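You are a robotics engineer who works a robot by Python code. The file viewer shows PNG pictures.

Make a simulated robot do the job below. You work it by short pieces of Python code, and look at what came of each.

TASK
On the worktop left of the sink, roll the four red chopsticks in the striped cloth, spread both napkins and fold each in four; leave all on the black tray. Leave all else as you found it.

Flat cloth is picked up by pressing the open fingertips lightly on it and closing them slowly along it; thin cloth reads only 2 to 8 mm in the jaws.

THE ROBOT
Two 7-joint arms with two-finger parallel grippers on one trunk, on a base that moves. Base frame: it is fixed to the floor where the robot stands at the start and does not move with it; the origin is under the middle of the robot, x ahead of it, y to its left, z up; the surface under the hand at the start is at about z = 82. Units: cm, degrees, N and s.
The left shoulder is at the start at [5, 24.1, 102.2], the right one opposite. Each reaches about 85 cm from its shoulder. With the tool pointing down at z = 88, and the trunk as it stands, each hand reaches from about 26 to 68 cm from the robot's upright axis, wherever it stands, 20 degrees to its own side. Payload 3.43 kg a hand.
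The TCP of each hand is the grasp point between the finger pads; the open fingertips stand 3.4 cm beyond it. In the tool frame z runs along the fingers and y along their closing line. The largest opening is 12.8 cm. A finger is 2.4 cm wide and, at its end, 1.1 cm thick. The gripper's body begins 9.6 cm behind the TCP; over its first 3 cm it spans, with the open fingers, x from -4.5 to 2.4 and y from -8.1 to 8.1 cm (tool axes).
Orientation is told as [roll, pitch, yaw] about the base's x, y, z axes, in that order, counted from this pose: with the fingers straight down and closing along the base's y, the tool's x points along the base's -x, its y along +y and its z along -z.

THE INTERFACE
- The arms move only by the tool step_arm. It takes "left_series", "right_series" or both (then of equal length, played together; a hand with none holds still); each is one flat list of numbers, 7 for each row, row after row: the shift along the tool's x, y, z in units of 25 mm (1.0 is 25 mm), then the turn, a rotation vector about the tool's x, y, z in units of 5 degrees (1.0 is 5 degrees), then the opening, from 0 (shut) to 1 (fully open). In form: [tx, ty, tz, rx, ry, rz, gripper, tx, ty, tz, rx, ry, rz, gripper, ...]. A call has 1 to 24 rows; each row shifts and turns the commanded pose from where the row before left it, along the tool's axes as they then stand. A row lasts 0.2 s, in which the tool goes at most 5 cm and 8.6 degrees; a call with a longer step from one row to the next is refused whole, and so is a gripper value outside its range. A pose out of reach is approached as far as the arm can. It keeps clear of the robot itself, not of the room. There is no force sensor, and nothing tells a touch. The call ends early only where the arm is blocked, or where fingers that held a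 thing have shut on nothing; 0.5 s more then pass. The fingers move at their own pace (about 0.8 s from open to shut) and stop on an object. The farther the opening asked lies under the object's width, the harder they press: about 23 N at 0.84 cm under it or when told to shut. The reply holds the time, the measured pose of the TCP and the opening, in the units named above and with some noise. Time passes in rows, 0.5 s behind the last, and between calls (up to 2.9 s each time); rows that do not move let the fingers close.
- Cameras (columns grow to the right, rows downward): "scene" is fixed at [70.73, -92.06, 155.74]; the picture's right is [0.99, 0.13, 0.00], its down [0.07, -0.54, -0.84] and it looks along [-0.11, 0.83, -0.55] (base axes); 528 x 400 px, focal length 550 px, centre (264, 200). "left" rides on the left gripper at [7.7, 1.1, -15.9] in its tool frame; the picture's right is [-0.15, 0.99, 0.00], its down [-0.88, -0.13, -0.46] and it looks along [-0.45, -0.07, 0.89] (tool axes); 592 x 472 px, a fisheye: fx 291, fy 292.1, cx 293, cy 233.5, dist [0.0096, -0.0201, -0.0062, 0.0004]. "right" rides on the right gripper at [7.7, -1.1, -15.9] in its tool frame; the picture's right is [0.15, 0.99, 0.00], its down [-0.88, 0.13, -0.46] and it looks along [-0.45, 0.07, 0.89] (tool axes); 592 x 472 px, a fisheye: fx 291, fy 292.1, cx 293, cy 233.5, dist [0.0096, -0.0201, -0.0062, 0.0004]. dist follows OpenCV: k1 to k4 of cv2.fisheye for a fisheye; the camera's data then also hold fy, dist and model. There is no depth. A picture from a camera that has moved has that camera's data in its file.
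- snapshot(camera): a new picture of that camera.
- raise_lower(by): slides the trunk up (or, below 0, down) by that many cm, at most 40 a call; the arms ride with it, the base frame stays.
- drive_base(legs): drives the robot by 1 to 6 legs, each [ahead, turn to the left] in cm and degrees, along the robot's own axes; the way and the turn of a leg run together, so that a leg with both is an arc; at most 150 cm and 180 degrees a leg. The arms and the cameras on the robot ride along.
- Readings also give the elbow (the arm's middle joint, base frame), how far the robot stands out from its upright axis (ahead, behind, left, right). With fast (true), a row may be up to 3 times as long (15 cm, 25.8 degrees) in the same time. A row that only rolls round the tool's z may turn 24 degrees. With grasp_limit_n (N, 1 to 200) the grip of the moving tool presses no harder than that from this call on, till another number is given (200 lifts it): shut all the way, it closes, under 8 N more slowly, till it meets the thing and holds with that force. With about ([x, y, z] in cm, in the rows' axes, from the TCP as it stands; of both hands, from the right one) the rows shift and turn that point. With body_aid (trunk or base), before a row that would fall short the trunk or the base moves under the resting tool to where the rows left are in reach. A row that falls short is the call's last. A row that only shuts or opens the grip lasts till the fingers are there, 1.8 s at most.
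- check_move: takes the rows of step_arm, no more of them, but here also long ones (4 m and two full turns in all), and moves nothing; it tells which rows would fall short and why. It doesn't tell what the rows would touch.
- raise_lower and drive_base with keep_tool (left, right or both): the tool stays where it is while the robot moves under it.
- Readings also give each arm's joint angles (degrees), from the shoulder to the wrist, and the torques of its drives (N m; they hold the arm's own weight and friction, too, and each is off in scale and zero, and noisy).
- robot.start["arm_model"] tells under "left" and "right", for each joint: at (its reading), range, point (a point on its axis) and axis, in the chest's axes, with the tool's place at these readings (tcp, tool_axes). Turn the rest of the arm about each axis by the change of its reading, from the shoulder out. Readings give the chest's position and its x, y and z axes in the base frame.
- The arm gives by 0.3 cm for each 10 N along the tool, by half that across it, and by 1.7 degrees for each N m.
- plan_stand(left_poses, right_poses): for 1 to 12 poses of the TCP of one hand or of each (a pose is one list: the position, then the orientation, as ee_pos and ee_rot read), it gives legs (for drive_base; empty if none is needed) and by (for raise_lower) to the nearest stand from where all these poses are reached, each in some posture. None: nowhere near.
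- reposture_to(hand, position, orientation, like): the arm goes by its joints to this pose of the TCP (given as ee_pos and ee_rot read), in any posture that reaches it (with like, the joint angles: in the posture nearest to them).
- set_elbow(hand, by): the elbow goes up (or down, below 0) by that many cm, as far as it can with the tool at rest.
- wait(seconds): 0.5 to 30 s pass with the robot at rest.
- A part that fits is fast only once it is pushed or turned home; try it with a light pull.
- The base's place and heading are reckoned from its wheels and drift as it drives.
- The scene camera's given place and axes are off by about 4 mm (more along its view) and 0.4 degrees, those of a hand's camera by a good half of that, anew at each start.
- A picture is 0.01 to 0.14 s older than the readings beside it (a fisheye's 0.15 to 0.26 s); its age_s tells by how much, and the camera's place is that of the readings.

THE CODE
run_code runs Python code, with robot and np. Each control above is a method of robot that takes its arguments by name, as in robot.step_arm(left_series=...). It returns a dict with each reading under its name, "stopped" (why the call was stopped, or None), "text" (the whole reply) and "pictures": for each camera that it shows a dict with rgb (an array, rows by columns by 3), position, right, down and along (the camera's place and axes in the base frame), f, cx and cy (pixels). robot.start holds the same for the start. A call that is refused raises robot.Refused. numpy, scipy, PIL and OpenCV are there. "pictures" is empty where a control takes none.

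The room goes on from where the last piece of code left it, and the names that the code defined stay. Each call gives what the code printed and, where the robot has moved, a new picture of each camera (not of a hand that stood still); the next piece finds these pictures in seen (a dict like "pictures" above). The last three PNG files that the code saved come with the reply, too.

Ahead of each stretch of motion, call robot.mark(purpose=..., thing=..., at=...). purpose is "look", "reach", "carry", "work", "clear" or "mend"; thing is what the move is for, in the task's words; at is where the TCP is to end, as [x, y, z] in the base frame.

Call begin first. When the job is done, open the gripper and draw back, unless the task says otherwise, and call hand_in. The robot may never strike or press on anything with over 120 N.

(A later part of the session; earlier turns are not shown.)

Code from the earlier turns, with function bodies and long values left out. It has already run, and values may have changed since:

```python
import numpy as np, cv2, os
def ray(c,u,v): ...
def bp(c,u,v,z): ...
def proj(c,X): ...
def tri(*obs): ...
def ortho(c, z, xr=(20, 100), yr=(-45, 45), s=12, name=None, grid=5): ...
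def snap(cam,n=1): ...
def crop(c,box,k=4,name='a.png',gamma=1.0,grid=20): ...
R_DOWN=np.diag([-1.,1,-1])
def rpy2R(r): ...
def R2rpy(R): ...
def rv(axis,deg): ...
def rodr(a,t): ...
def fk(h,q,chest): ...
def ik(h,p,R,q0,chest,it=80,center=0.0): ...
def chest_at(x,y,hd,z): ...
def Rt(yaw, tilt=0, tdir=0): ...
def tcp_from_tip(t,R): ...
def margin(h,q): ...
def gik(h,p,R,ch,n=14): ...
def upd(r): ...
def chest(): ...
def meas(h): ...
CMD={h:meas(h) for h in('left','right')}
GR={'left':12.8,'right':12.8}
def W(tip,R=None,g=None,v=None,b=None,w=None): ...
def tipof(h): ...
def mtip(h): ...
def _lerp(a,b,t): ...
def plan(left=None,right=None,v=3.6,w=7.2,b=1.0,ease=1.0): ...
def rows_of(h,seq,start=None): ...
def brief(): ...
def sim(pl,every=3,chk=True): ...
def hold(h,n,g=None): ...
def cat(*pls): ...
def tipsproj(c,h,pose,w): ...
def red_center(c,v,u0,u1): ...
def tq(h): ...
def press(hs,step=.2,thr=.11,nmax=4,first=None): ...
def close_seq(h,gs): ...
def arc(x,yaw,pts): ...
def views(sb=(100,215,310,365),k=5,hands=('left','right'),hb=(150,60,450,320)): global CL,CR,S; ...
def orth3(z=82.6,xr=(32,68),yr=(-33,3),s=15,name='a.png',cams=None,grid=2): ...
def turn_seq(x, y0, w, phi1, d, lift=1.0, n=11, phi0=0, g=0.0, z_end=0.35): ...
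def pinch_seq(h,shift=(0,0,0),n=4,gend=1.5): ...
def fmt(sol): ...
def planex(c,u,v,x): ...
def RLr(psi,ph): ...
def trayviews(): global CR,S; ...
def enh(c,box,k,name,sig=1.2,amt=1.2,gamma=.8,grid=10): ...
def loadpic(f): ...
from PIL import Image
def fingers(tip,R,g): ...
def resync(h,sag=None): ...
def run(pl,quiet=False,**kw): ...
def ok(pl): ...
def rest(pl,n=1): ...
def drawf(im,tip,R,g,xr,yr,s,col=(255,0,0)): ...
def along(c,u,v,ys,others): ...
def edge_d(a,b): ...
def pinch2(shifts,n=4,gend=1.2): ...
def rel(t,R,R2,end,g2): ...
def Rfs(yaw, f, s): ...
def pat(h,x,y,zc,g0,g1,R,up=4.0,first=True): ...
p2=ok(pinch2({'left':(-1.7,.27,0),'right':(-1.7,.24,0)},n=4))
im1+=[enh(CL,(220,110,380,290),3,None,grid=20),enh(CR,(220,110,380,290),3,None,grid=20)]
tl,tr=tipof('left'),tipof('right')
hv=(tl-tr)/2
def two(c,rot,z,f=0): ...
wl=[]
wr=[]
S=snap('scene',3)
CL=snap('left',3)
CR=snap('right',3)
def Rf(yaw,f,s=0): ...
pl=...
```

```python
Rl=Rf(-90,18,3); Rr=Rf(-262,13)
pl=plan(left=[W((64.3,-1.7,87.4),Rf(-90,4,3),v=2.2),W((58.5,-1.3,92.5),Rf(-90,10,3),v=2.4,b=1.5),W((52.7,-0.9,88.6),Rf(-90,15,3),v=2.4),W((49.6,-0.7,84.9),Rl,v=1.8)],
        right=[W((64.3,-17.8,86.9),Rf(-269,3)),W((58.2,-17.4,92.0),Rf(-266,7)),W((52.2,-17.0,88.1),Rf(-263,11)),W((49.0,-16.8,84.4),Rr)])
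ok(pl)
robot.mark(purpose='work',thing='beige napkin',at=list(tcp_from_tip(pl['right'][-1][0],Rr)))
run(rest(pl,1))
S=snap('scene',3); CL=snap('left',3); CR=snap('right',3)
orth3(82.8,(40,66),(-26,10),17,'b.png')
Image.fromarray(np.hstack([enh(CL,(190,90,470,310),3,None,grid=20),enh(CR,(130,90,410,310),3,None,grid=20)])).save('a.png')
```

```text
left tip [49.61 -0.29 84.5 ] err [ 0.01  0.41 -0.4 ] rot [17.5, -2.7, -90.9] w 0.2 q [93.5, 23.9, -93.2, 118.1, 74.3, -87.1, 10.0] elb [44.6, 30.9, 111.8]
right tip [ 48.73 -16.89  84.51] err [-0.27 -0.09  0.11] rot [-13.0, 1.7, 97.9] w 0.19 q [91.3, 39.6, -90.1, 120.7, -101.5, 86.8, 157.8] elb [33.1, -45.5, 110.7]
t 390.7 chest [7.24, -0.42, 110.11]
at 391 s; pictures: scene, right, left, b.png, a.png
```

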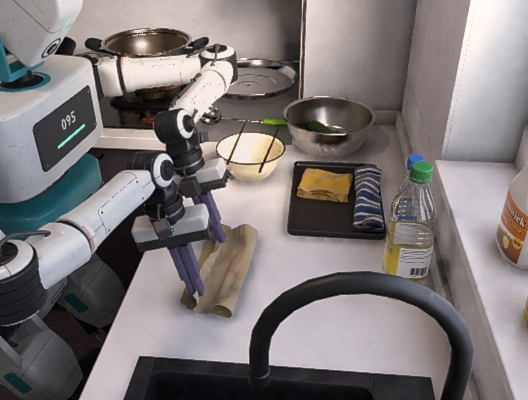

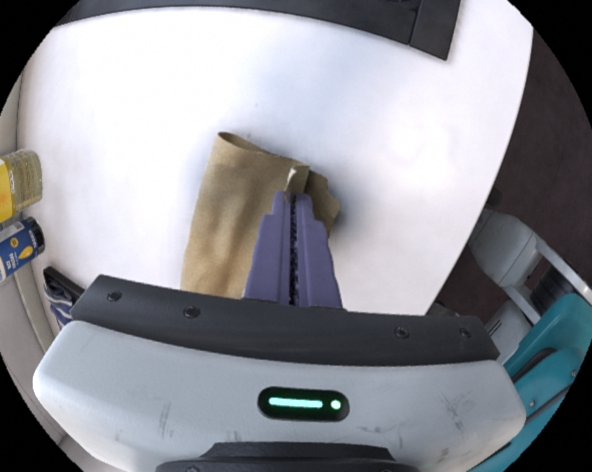

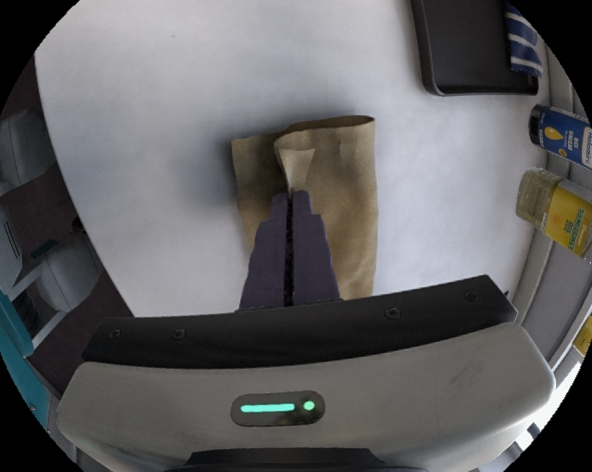

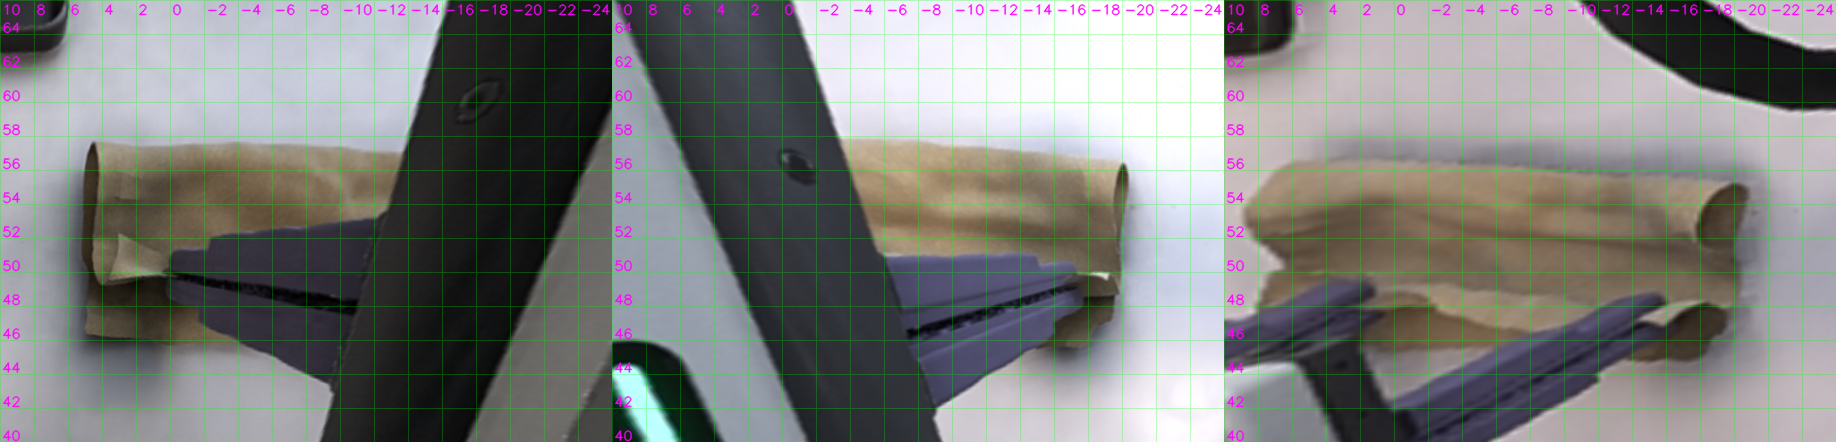

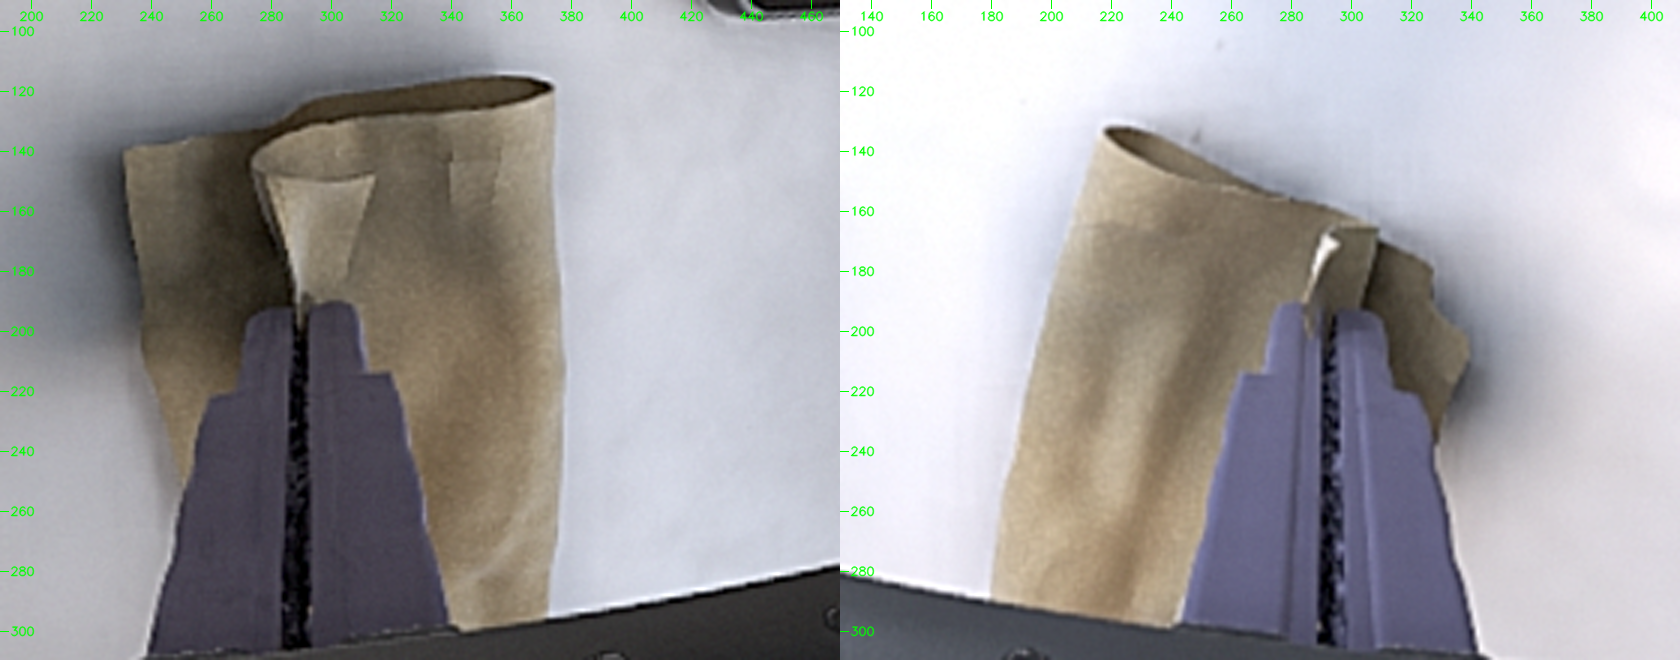

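```python
pl0=plan(left=[W((49.4,-0.6,83.75),v=.9)],right=[W((48.9,-16.7,83.2),v=.9)],ease=0)
def rel(t,R,tilt,d):
    s=np.sin(np.radians(tilt)); d=np.array(d,float)
    return [(t+d*a+[0,0,z+min(g,4.2)/2*s],R,g) for a,z,g in((.7,0,1.6),(1.4,0,3.0),(2.0,0,4.2),(2.7,0,4.4),(3.3,.5,4.4),(3.3,2.0,4.4),(2.5,3.8,4.8))]
pl1={'left':rel(pl0['left'][-1][0],Rl,18,(-1,0,0)),'right':rel(pl0['right'][-1][0],Rr,13,(-1,-.05,0))}
pl=cat(pl0,pl1)
keep=(dict(CMD),dict(GR))
for h in pl: CMD[h]=(tcp_from_tip(pl[h][-1][0],pl[h][-1][1]),pl[h][-1][1]); GR[h]=pl[h][-1][2]
Rl2=Rf(-90,0,3); Rr2=Rf(-268,0)
pl2=plan(left=[W((51.5,1.2,88.3),Rl2,g=7.6)],right=[W((51.3,-16.0,88.0),Rr2,g=7.6)],ease=.6)
CMD.update(keep[0]); GR.update(keep[1])
pl=cat(pl,pl2); sim(pl,4); ok(pl)
robot.mark(purpose='clear',thing='beige napkin',at=list(tcp_from_tip(pl['right'][-1][0],Rr2)))
run(rest(pl,1))
S=snap('scene',3); CL=snap('left',3); CR=snap('right',3)
orth3(82.8,(40,66),(-26,10),17,'b.png')
enh(S,(150,200,300,340),6,'a.png',grid=20)
```

```text
left 3 [48.  -0.6 84.2] [ 97.  23. -97. 121.  75. -84.  15.] 0.0 elb [ 45.  30. 114.] wr [ 40.   1. 110.]
left 7 [46.1 -0.6 86.4] [103.  22. -98. 124.  80. -84.  18.] 0.0 elb [ 44.  30. 116.] wr [ 38.   1. 112.]
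left 11 [50.6  0.8 88.3] [102.  26. -95. 105.  97. -84.  -6.] 0.0 elb [ 44.  32. 116.] wr [ 49.   2. 115.]
left 12 [51.5  1.2 88.3] [101.  25. -94.  99. 101. -86. -11.] 0.0 elb [ 44.  32. 116.] wr [ 51.   3. 115.]
left 13 rows; min margin 20 max err 0.0
right 3 [ 47.5 -16.8  83.5] [  90.   40.  -91.  123. -103.   86.  160.] 0.0 elb [ 33. -46. 110.] wr [ 41. -17. 110.]
right 7 [ 45.6 -16.9  85.7] [ 93.  41. -90. 127. -99.  88. 162.] 0.0 elb [ 33. -46. 112.] wr [ 40. -17. 112.]
right 11 [ 50.3 -16.2  87.9] [101.  33. -95. 105. -83.  88. 152.] 0.0 elb [ 35. -43. 115.] wr [ 49. -16. 115.]
right 12 [ 51.3 -16.   88. ] [103.  31. -97.  99. -79.  88. 150.] 0.0 elb [ 35. -42. 116.] wr [ 51. -16. 115.]
right 13 rows; min margin 9 max err 0.0
every row is in reach
left tip [51.5   1.65 87.88] err [ 0.    0.45 -0.42] rot [-0.1, -3.0, -90.2] w 7.63 q [93.8, 26.1, -86.2, 99.8, 95.0, -91.9, -10.6] elb [44.2, 32.1, 112.1]
right tip [ 50.99 -16.06  88.1 ] err [-0.31 -0.06  0.1 ] rot [0.0, -0.1, 92.2] w 7.63 q [94.4, 31.3, -86.6, 99.8, -85.3, 94.8, 151.0] elb [35.8, -41.9, 112.3]
t 393.8 chest [7.22, -0.43, 110.13]
at 394 s; pictures: scene, right, left, b.png, a.png
```

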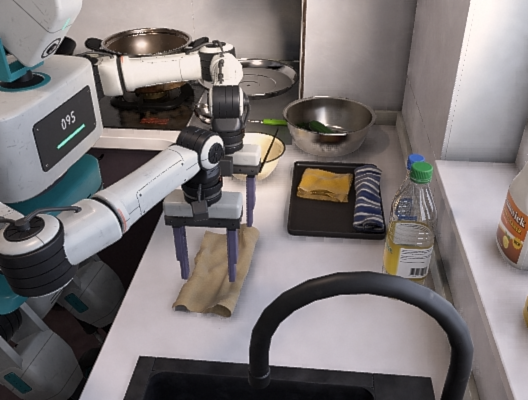

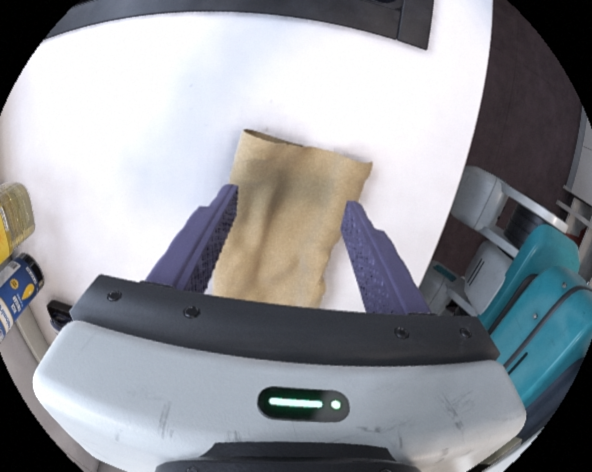

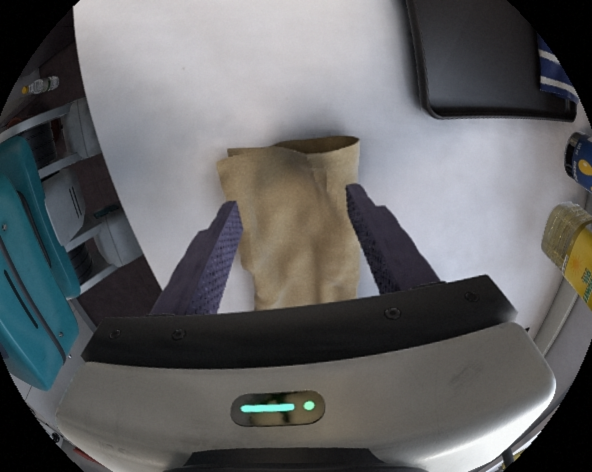

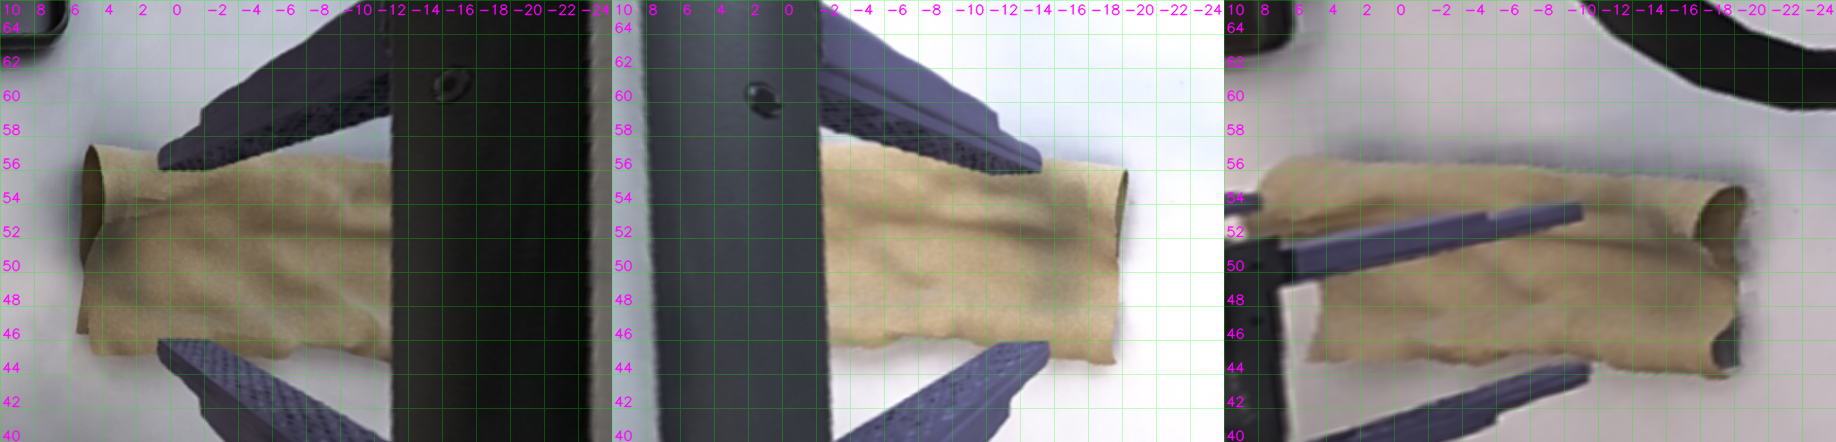

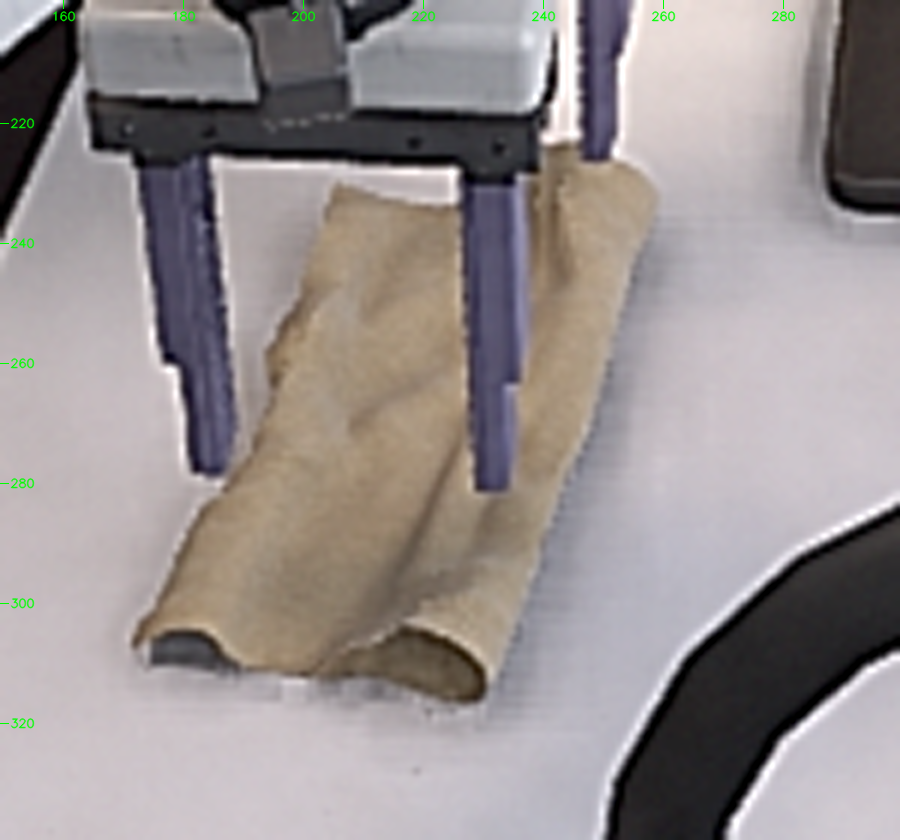

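```python
pl=plan(left=[W((51.75,0.0,84.8),g=8.4,v=2.0),W((51.9,0.0,83.2),g=8.8,v=1.2),W((51.95,0.0,82.6),g=8.9,v=.6)],
        right=[W((51.1,-15.3,84.4),g=8.3),W((51.25,-15.3,82.8),g=8.7),W((51.3,-15.3,82.1),g=8.8)])
ok(pl)
robot.mark(purpose='work',thing='beige napkin',at=list(tcp_from_tip(pl['right'][-1][0],Rr2)))
run(rest(pl,1))
S=snap('scene',2); CL=snap('left',2); CR=snap('right',2)
orth3(82.5,(40,66),(-26,10),17,'b.png')
```

```text
left tip [51.99  0.42 82.24] err [ 0.04  0.42 -0.36] rot [-0.1, -3.0, -90.2] w 8.72 q [89.3, 24.0, -90.8, 97.8, 89.8, -86.1, -10.8] elb [44.6, 31.0, 109.7]
right tip [ 51.01 -15.36  82.25] err [-0.29 -0.06  0.15] rot [0.0, 0.0, 92.2] w 8.64 q [88.8, 30.4, -90.1, 100.1, -91.1, 89.4, 151.9] elb [36.1, -41.5, 109.6]
t 395.5 chest [7.22, -0.42, 110.13]
at 395 s; pictures: scene, right, left, b.png
```

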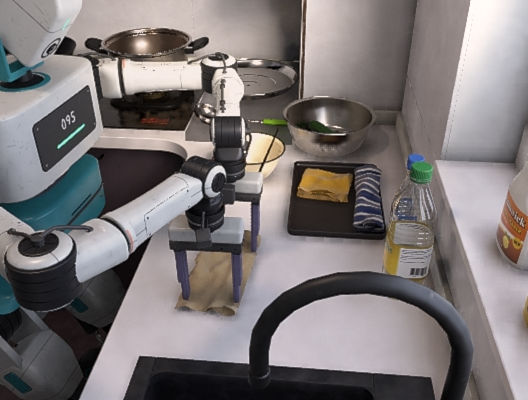

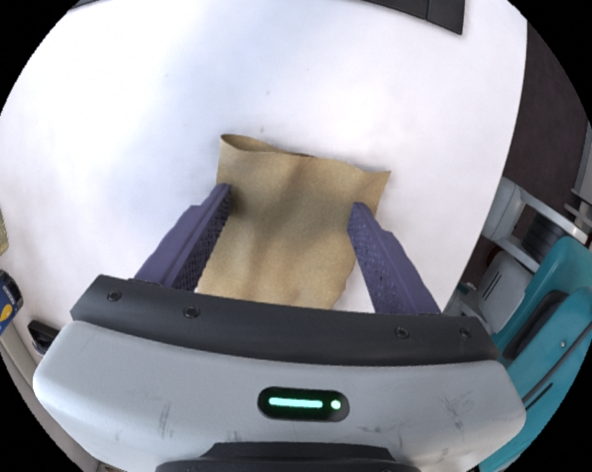

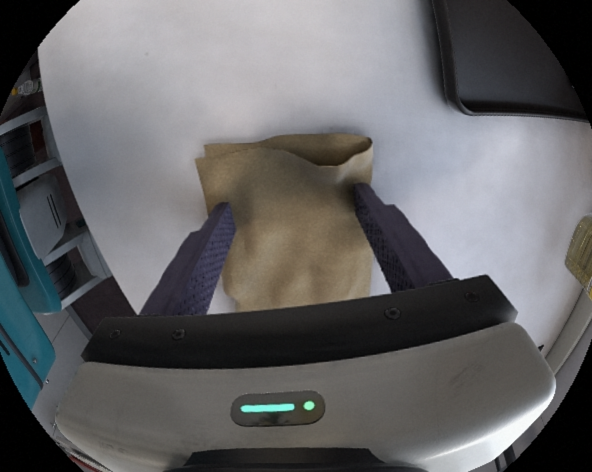

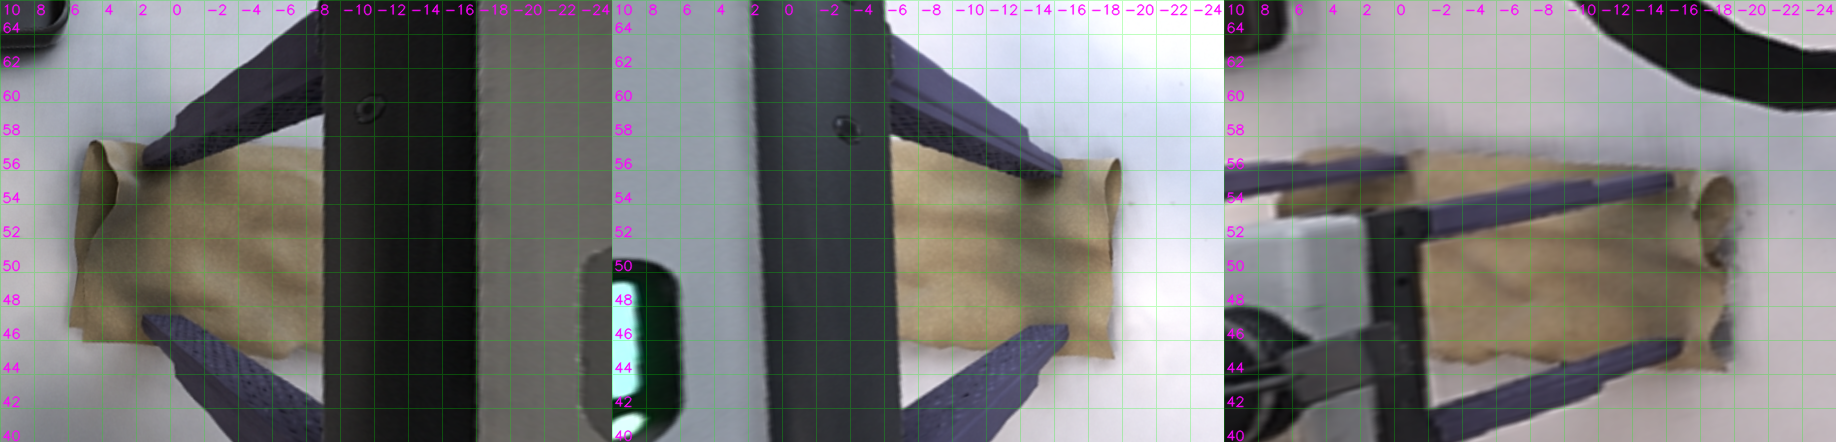

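```python
Rl=Rfs(0,6,8); Rr=Rt(-180,2,-90)
pl=plan(left=[W((52,0.5,87),g=8.9,v=2.6),W((54,11,96),Rt(-60,8,-70),g=6),W((57,24,97),Rl,g=4.2)],
        right=[W((51.3,-15.3,86.3),g=8.8,v=2.6),W((51.3,-8,88),Rt(-235),g=6),W((51.5,3.6,86.8),Rr,g=4.1)],w=8.3)
sim(pl,3); ok(pl)
robot.mark(purpose='reach',thing='beige napkin',at=list(tcp_from_tip(np.array([51.5,3.8,82.05]),Rr)))
run(rest(pl,1))
S=snap('scene',3); CL=snap('left',3); CR=snap('right',3)
xr,yr=(42,62),(-23,10)
b=ortho(CR,82.5,xr,yr,26,None,2); drawf(b,(51.2,3.9,82.2),Rr,4.1,xr,yr,26)
Image.fromarray(np.hstack([b,ortho(CL,82.5,xr,yr,26,None,2)])).save('a.png')
```

```text
left 2 [52.4  2.6 88.8] [ 98.  28. -90. 100.  98. -89.  -7.] 0.0 elb [ 44.  33. 114.] wr [ 52.   4. 116.]
left 5 [53.9 10.3 95.2] [106.  43. -89. 103. 105. -91.   6.] 0.0 elb [ 40.  40. 117.] wr [ 53.  14. 122.]
left 8 [55.1 16.  96.4] [109.  51. -91. 103. 106. -92.  22.] 0.0 elb [ 37.  44. 117.] wr [ 53.  20. 123.]
left 11 [56.4 21.3 96.8] [110.  58. -92. 102. 105. -93.  39.] 0.0 elb [ 34.  47. 116.] wr [ 54.  25. 123.]
left 13 [57. 24. 97.] [111.  61. -92. 100. 104. -94.  47.] 0.0 elb [ 33.  48. 116.] wr [ 54.  28. 124.]
left 14 rows; min margin 21 max err 0.0
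right 2 [ 51.3 -13.9  86.6] [ 99.  27. -95.  98. -82.  88. 146.] 0.0 elb [ 37. -40. 114.] wr [ 51. -14. 114.]
right 5 [51.3 -8.4 87.8] [103.  18. -98.  93. -78.  86. 125.] 0.0 elb [ 38. -35. 117.] wr [ 51.  -8. 115.]
right 8 [51.4 -3.6 87.5] [104.   9. -99.  87. -76.  85. 104.] 0.0 elb [ 40. -31. 117.] wr [ 51.  -3. 115.]
right 11 [51.5  1.2 87. ] [103.  -0. -99.  79. -76.  85.  83.] 0.0 elb [ 40. -26. 117.] wr [ 52.   2. 114.]
right 13 [51.5  3.6 86.8] [102.  -5. -99.  74. -76.  86.  72.] 0.0 elb [ 40. -23. 116.] wr [ 52.   5. 114.]
right 14 rows; min margin 18 max err 0.0
every row is in reach
left tip [57.06 24.48 96.54] err [ 0.06  0.48 -0.46] rot [-8.1, -5.8, 1.1] w 4.23 q [102.6, 61.3, -82.3, 100.4, 100.9, -97.3, 47.5] elb [33.2, 47.6, 114.0]
right tip [51.21  3.55 86.89] err [-0.29 -0.05  0.09] rot [2.1, 0.1, -179.9] w 4.23 q [93.4, -4.2, -87.1, 74.9, -88.1, 95.4, 73.6] elb [40.9, -23.7, 112.0]
t 398.7 chest [7.25, -0.42, 110.08]
at 399 s; pictures: scene, right, left, a.png
```

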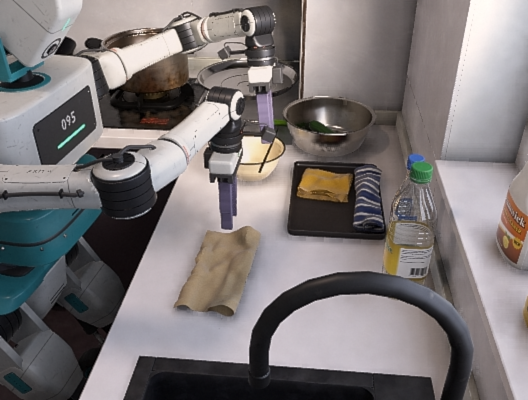

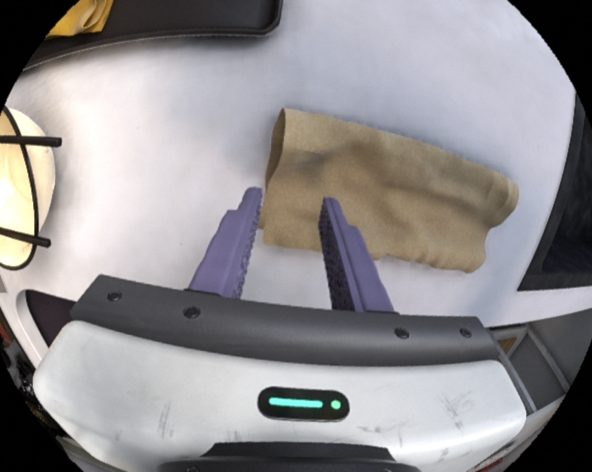

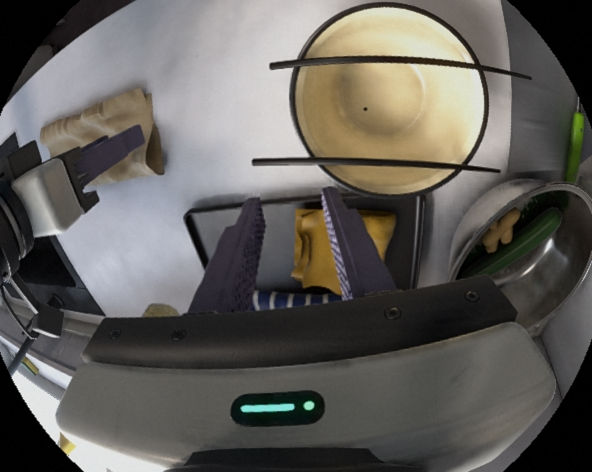

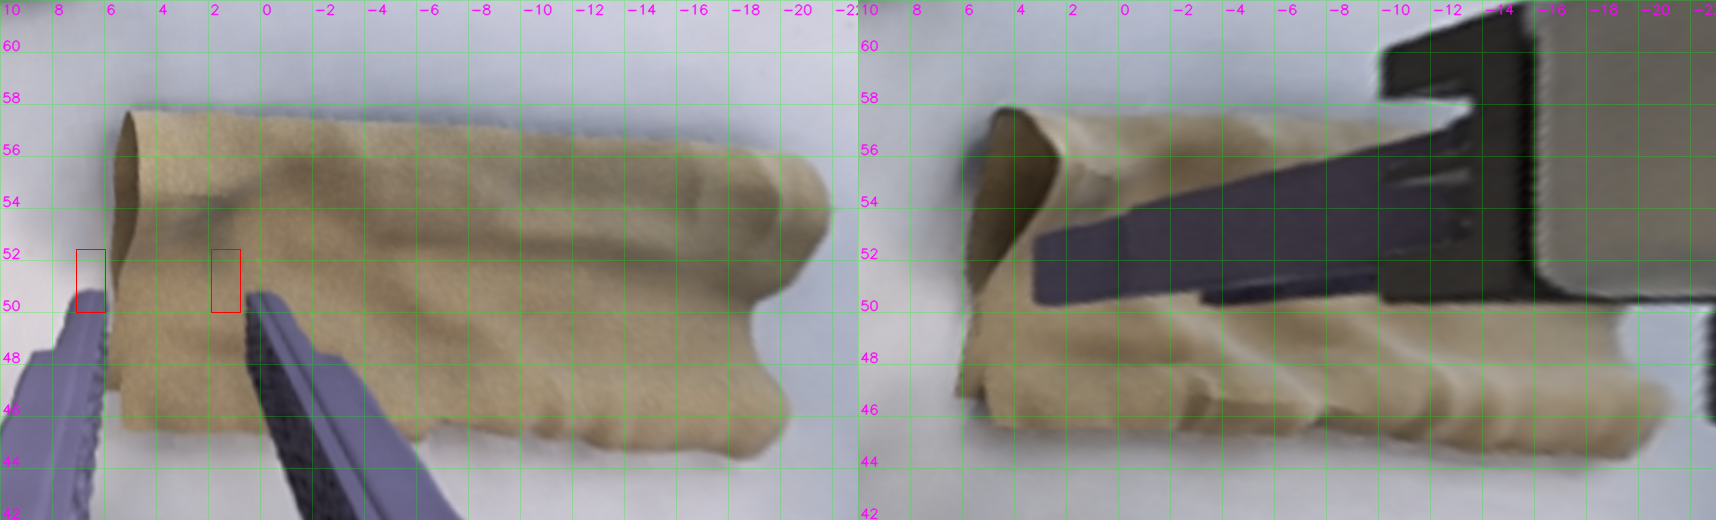

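```python
Rr=Rt(-184,2,-94)
pl=plan(right=[W((51.85,4.25,82.9),Rr,g=4.1,v=2),W((51.85,4.25,81.98),g=4.1,v=.7)])
run(rest(ok(pl),1))
CR=snap('right',1); im=[enh(CR,(220,100,380,290),4,None,grid=20)]
run(ok(pinch2({'right':(-.12,-1.8,0)},n=5)),grasp_limit_n=15)
CR=snap('right',1); CL=snap('left',2)
im.append(enh(CR,(220,100,380,290),4,None,grid=20))
Image.fromarray(np.hstack(im)).save('a.png')
enh(CL,(30,70,190,200),6,'b.png',grid=10)
```

```text
left tip [57.04 24.44 96.55] err [ 0.04  0.44 -0.45] rot [-8.0, -5.8, 0.9] w 4.23 q [102.6, 61.2, -82.4, 100.5, 100.8, -97.3, 47.4] elb [33.3, 47.6, 114.0]
right tip [51.52  4.2  82.16] err [-0.33 -0.05  0.18] rot [2.0, -0.1, 176.1] w 4.27 q [89.0, -5.5, -90.6, 72.9, -91.1, 91.2, 76.7] elb [40.9, -22.9, 109.5]
t 400.2 chest [7.23, -0.41, 110.08]
left tip [57.04 24.43 96.54] err [ 0.04  0.43 -0.46] rot [-8.0, -5.8, 0.9] w 4.23 q [102.6, 61.2, -82.4, 100.5, 100.9, -97.3, 47.4] elb [33.3, 47.6, 114.0]
right tip [51.45  2.32 82.17] err [-0.28 -0.13  0.19] rot [1.8, 0.2, 176.1] w 1.05 q [89.1, -1.8, -90.6, 77.2, -91.3, 91.0, 77.3] elb [40.9, -25.0, 109.6]
t 401.8 chest [7.23, -0.42, 110.08]
at 402 s; pictures: scene, right, a.png, b.png
```

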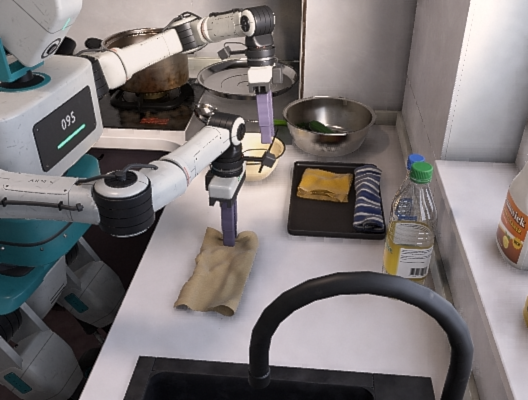

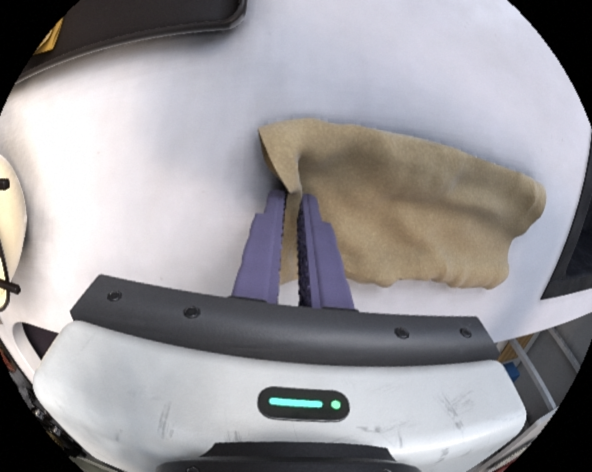

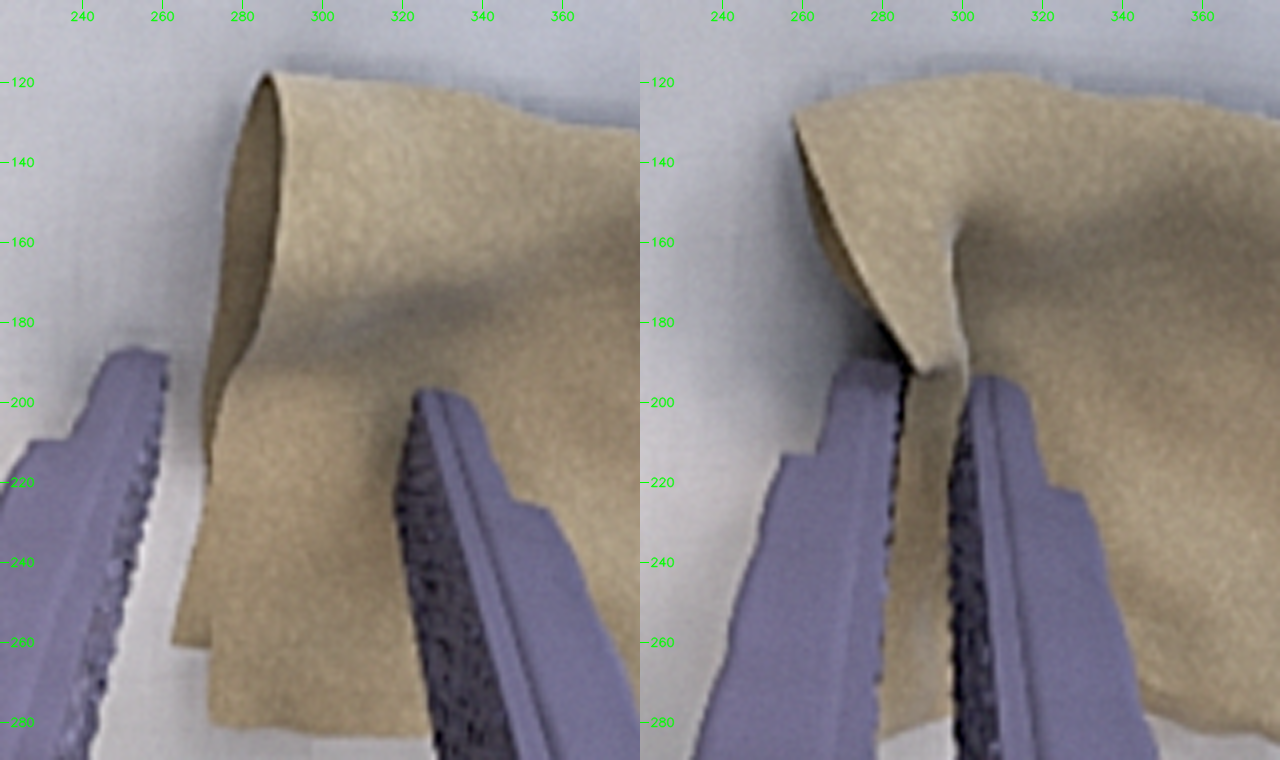

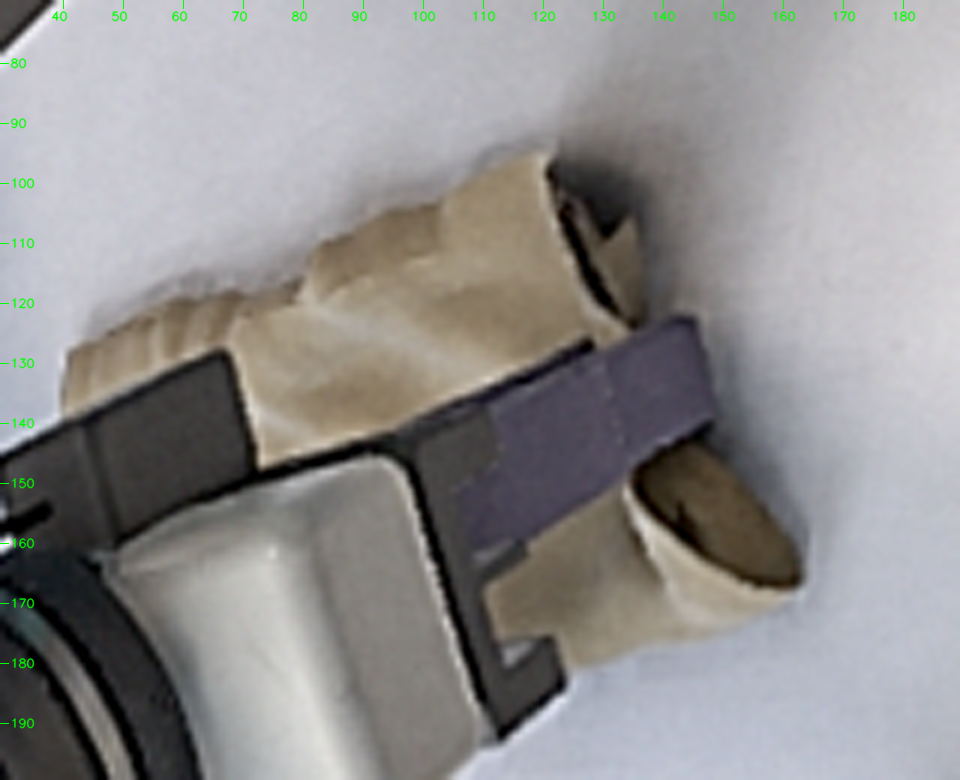

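```python
r=robot.snapshot(camera='right'); print(r.get('right_grip_width'), r.get('time_s'))
CR=dict(r['pictures']['right']); enh(CR,(240,130,340,290),7,'a.png',grid=10,gamma=.7)
print(list(r.keys())[:12])
```

```text
None None
['stopped', 'text', 'taken', 'pictures']
at 402 s; pictures: a.png
```

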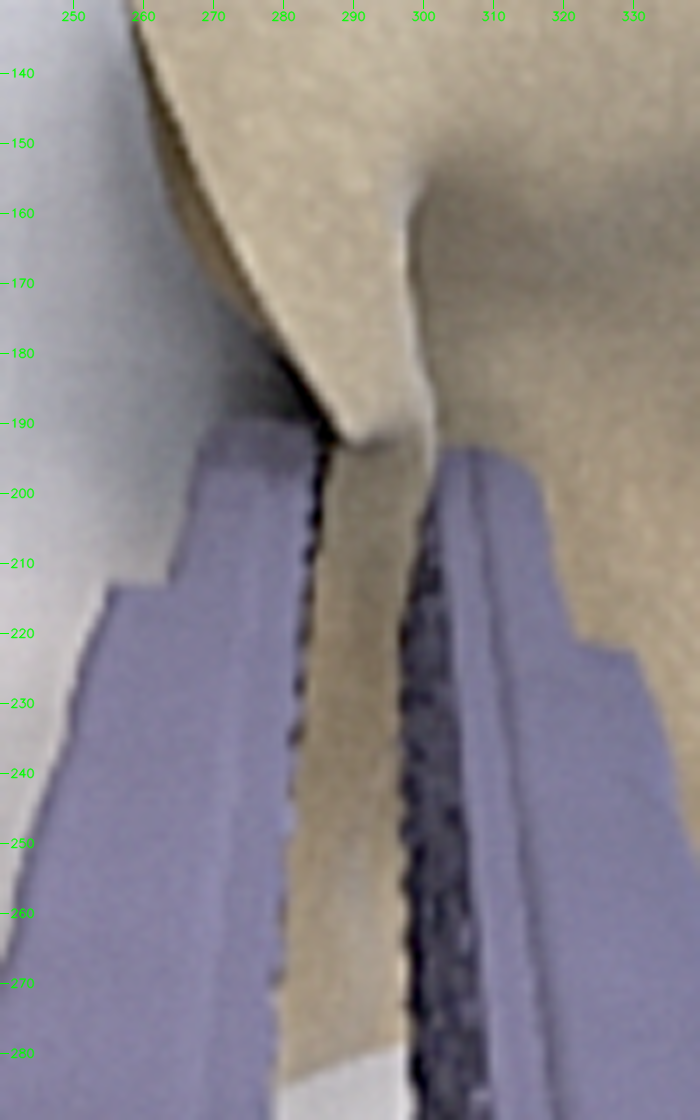

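```python
robot.mark(purpose='work',thing='beige napkin',at=list(tcp_from_tip(np.array([50.7,-15.6,83.6]),Rt(-184,38,86))))
pl=plan(right=[W((51.7,2.3,82.6),v=.4),W((51.6,0.2,85.6),Rt(-184,3,86),v=1.6)])
run(rest(ok(pl),1),grasp_limit_n=25)
CR=snap('right',2); CL=snap('left',3)
enh(CR,(220,100,420,300),5,'a.png',grid=20)
enh(CL,(30,70,190,200),6,'b.png',grid=10)
```

```text
left tip [57.06 24.44 96.54] err [ 0.06  0.44 -0.46] rot [-8.0, -5.8, 0.9] w 4.23 q [102.6, 61.2, -82.3, 100.4, 100.9, -97.3, 47.4] elb [33.3, 47.6, 114.0]
right tip [51.31  0.11 85.69] err [-0.29 -0.09  0.09] rot [-3.2, 0.0, 176.1] w 1.05 q [90.8, 6.5, -86.4, 85.2, -88.8, 90.7, 77.1] elb [40.6, -29.5, 110.6]
t 403.2 chest [7.25, -0.42, 110.08]
at 403 s; pictures: scene, right, a.png, b.png
```

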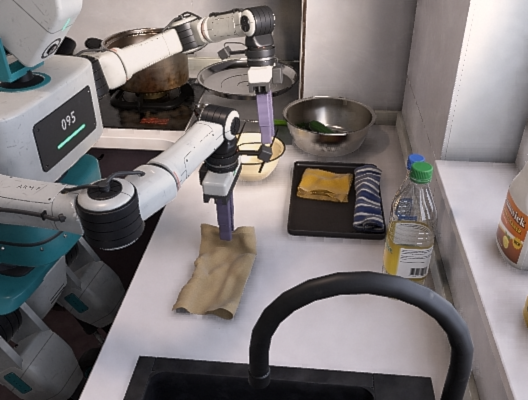

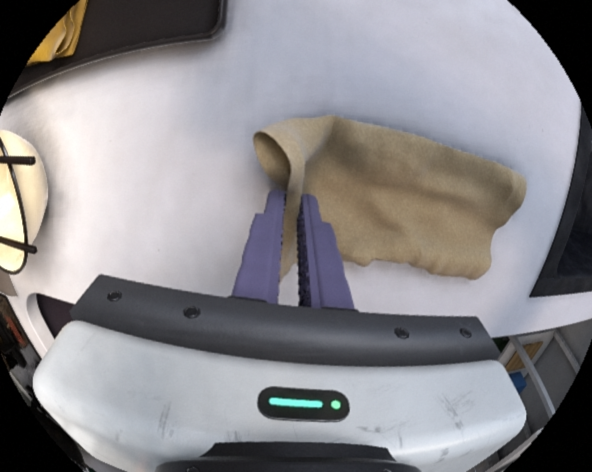

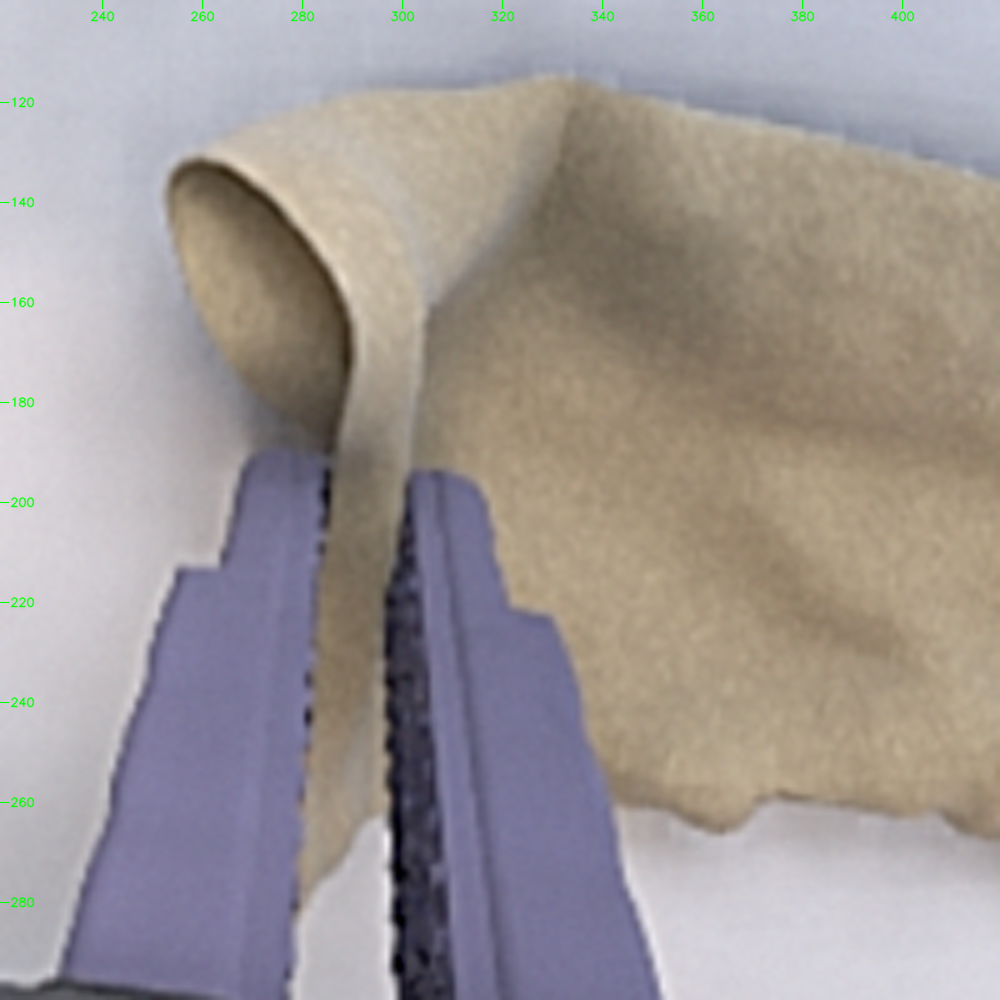

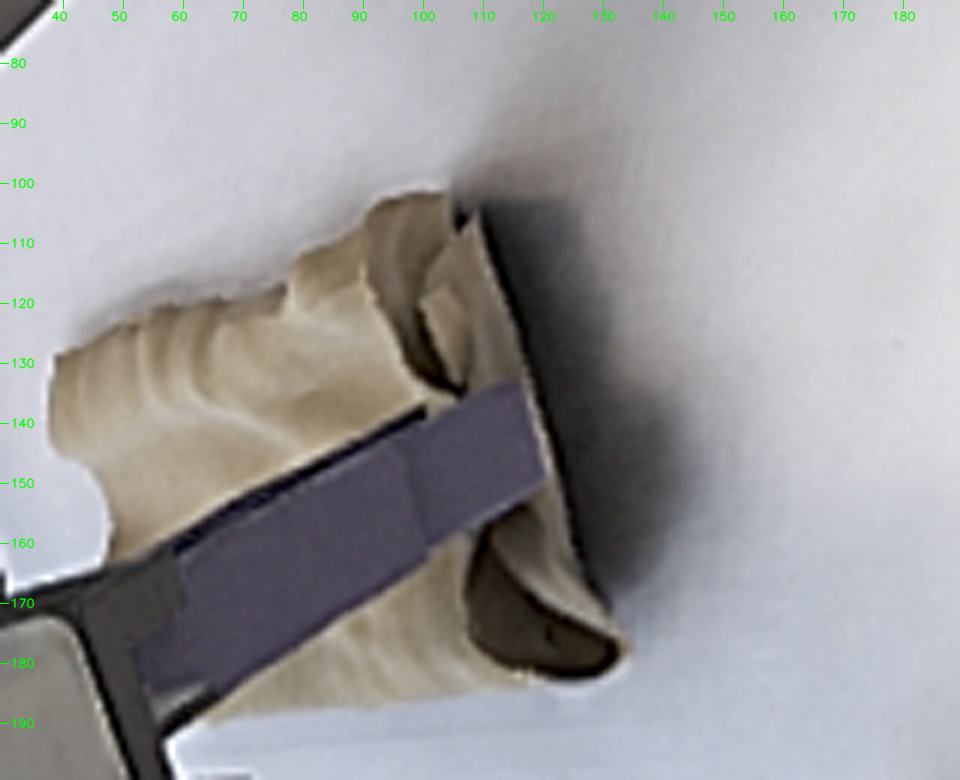

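```python
Rr=Rt(-184,38,86); Rl=Rfs(-4,2,3.5)
pl=plan(right=[W((51.3,-3.2,89.0),Rt(-184,11,86),v=2.2),W((51.1,-7.0,91.8),Rt(-184,19,86),v=2.2,b=1.5),W((50.8,-12.5,88.4),Rt(-184,31,86),v=2.2),W((50.7,-15.6,85.0),Rr,v=1.7)],
        left=[W((56.5,21.5,96.8)),W((55,16,96)),W((53,9,94)),W((52,4,92),Rfs(-4,3,5))])
sim(pl,4); ok(pl)
run(rest(pl,1))
CR=snap('right',2); CL=snap('left',2); S=snap('scene',2)
xr,yr=(40,62),(-24,-2)
Image.fromarray(np.hstack([ortho(c,82.8,xr,yr,26,None,2) for c in(CR,CL,S)])).save('a.png')
enh(CR,(150,90,400,310),4,'b.png',grid=20)
enh(CL,(80,90,260,250),5,'c.png',grid=20)
```

```text
left 3 [55.8 18.8 96.4] [107.  56. -87. 105. 103. -93.  57.] 0.0 elb [ 35.  46. 116.] wr [ 53.  23. 123.]
left 7 [53.3 10.1 94.3] [106.  45. -90. 109. 102. -88.  71.] 0.0 elb [ 39.  41. 117.] wr [ 51.  14. 121.]
left 11 [52.  4. 92.] [105.  32. -92. 104. 102. -87.  73.] 0.0 elb [ 42.  35. 117.] wr [ 51.   6. 119.]
left 12 rows; min margin 18 max err 0.0
right 3 [51.2 -5.1 90.4] [ 97.  25. -87.  97. -78.  81.  71.] 0.0 elb [ 37. -39. 114.] wr [ 51. -12. 116.]
right 7 [ 50.8 -11.6  88.9] [ 89.  46. -84. 105. -74.  71.  56.] 0.0 elb [ 31. -48. 110.] wr [ 50. -25. 113.]
right 11 [ 50.7 -15.6  85. ] [ 77.  56. -81. 105. -69.  64.  40.] 0.0 elb [ 26. -51. 106.] wr [ 50. -32. 106.]
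right 12 rows; min margin 27 max err 0.0
every row is in reach
left tip [52.02  4.42 91.58] err [ 0.02  0.42 -0.42] rot [-5.0, -2.8, -3.8] w 4.23 q [99.7, 32.8, -86.7, 104.3, 98.8, -90.7, 73.8] elb [42.6, 35.6, 114.8]
right tip [ 50.44 -15.77  85.05] err [-0.26 -0.17  0.05] rot [-38.1, 0.2, 176.0] w 1.09 q [68.3, 55.0, -69.3, 105.2, -73.9, 68.7, 42.0] elb [25.7, -50.9, 103.7]
t 406.2 chest [7.25, -0.43, 110.16]
at 406 s; pictures: scene, right, left, a.png, b.png, c.png
```

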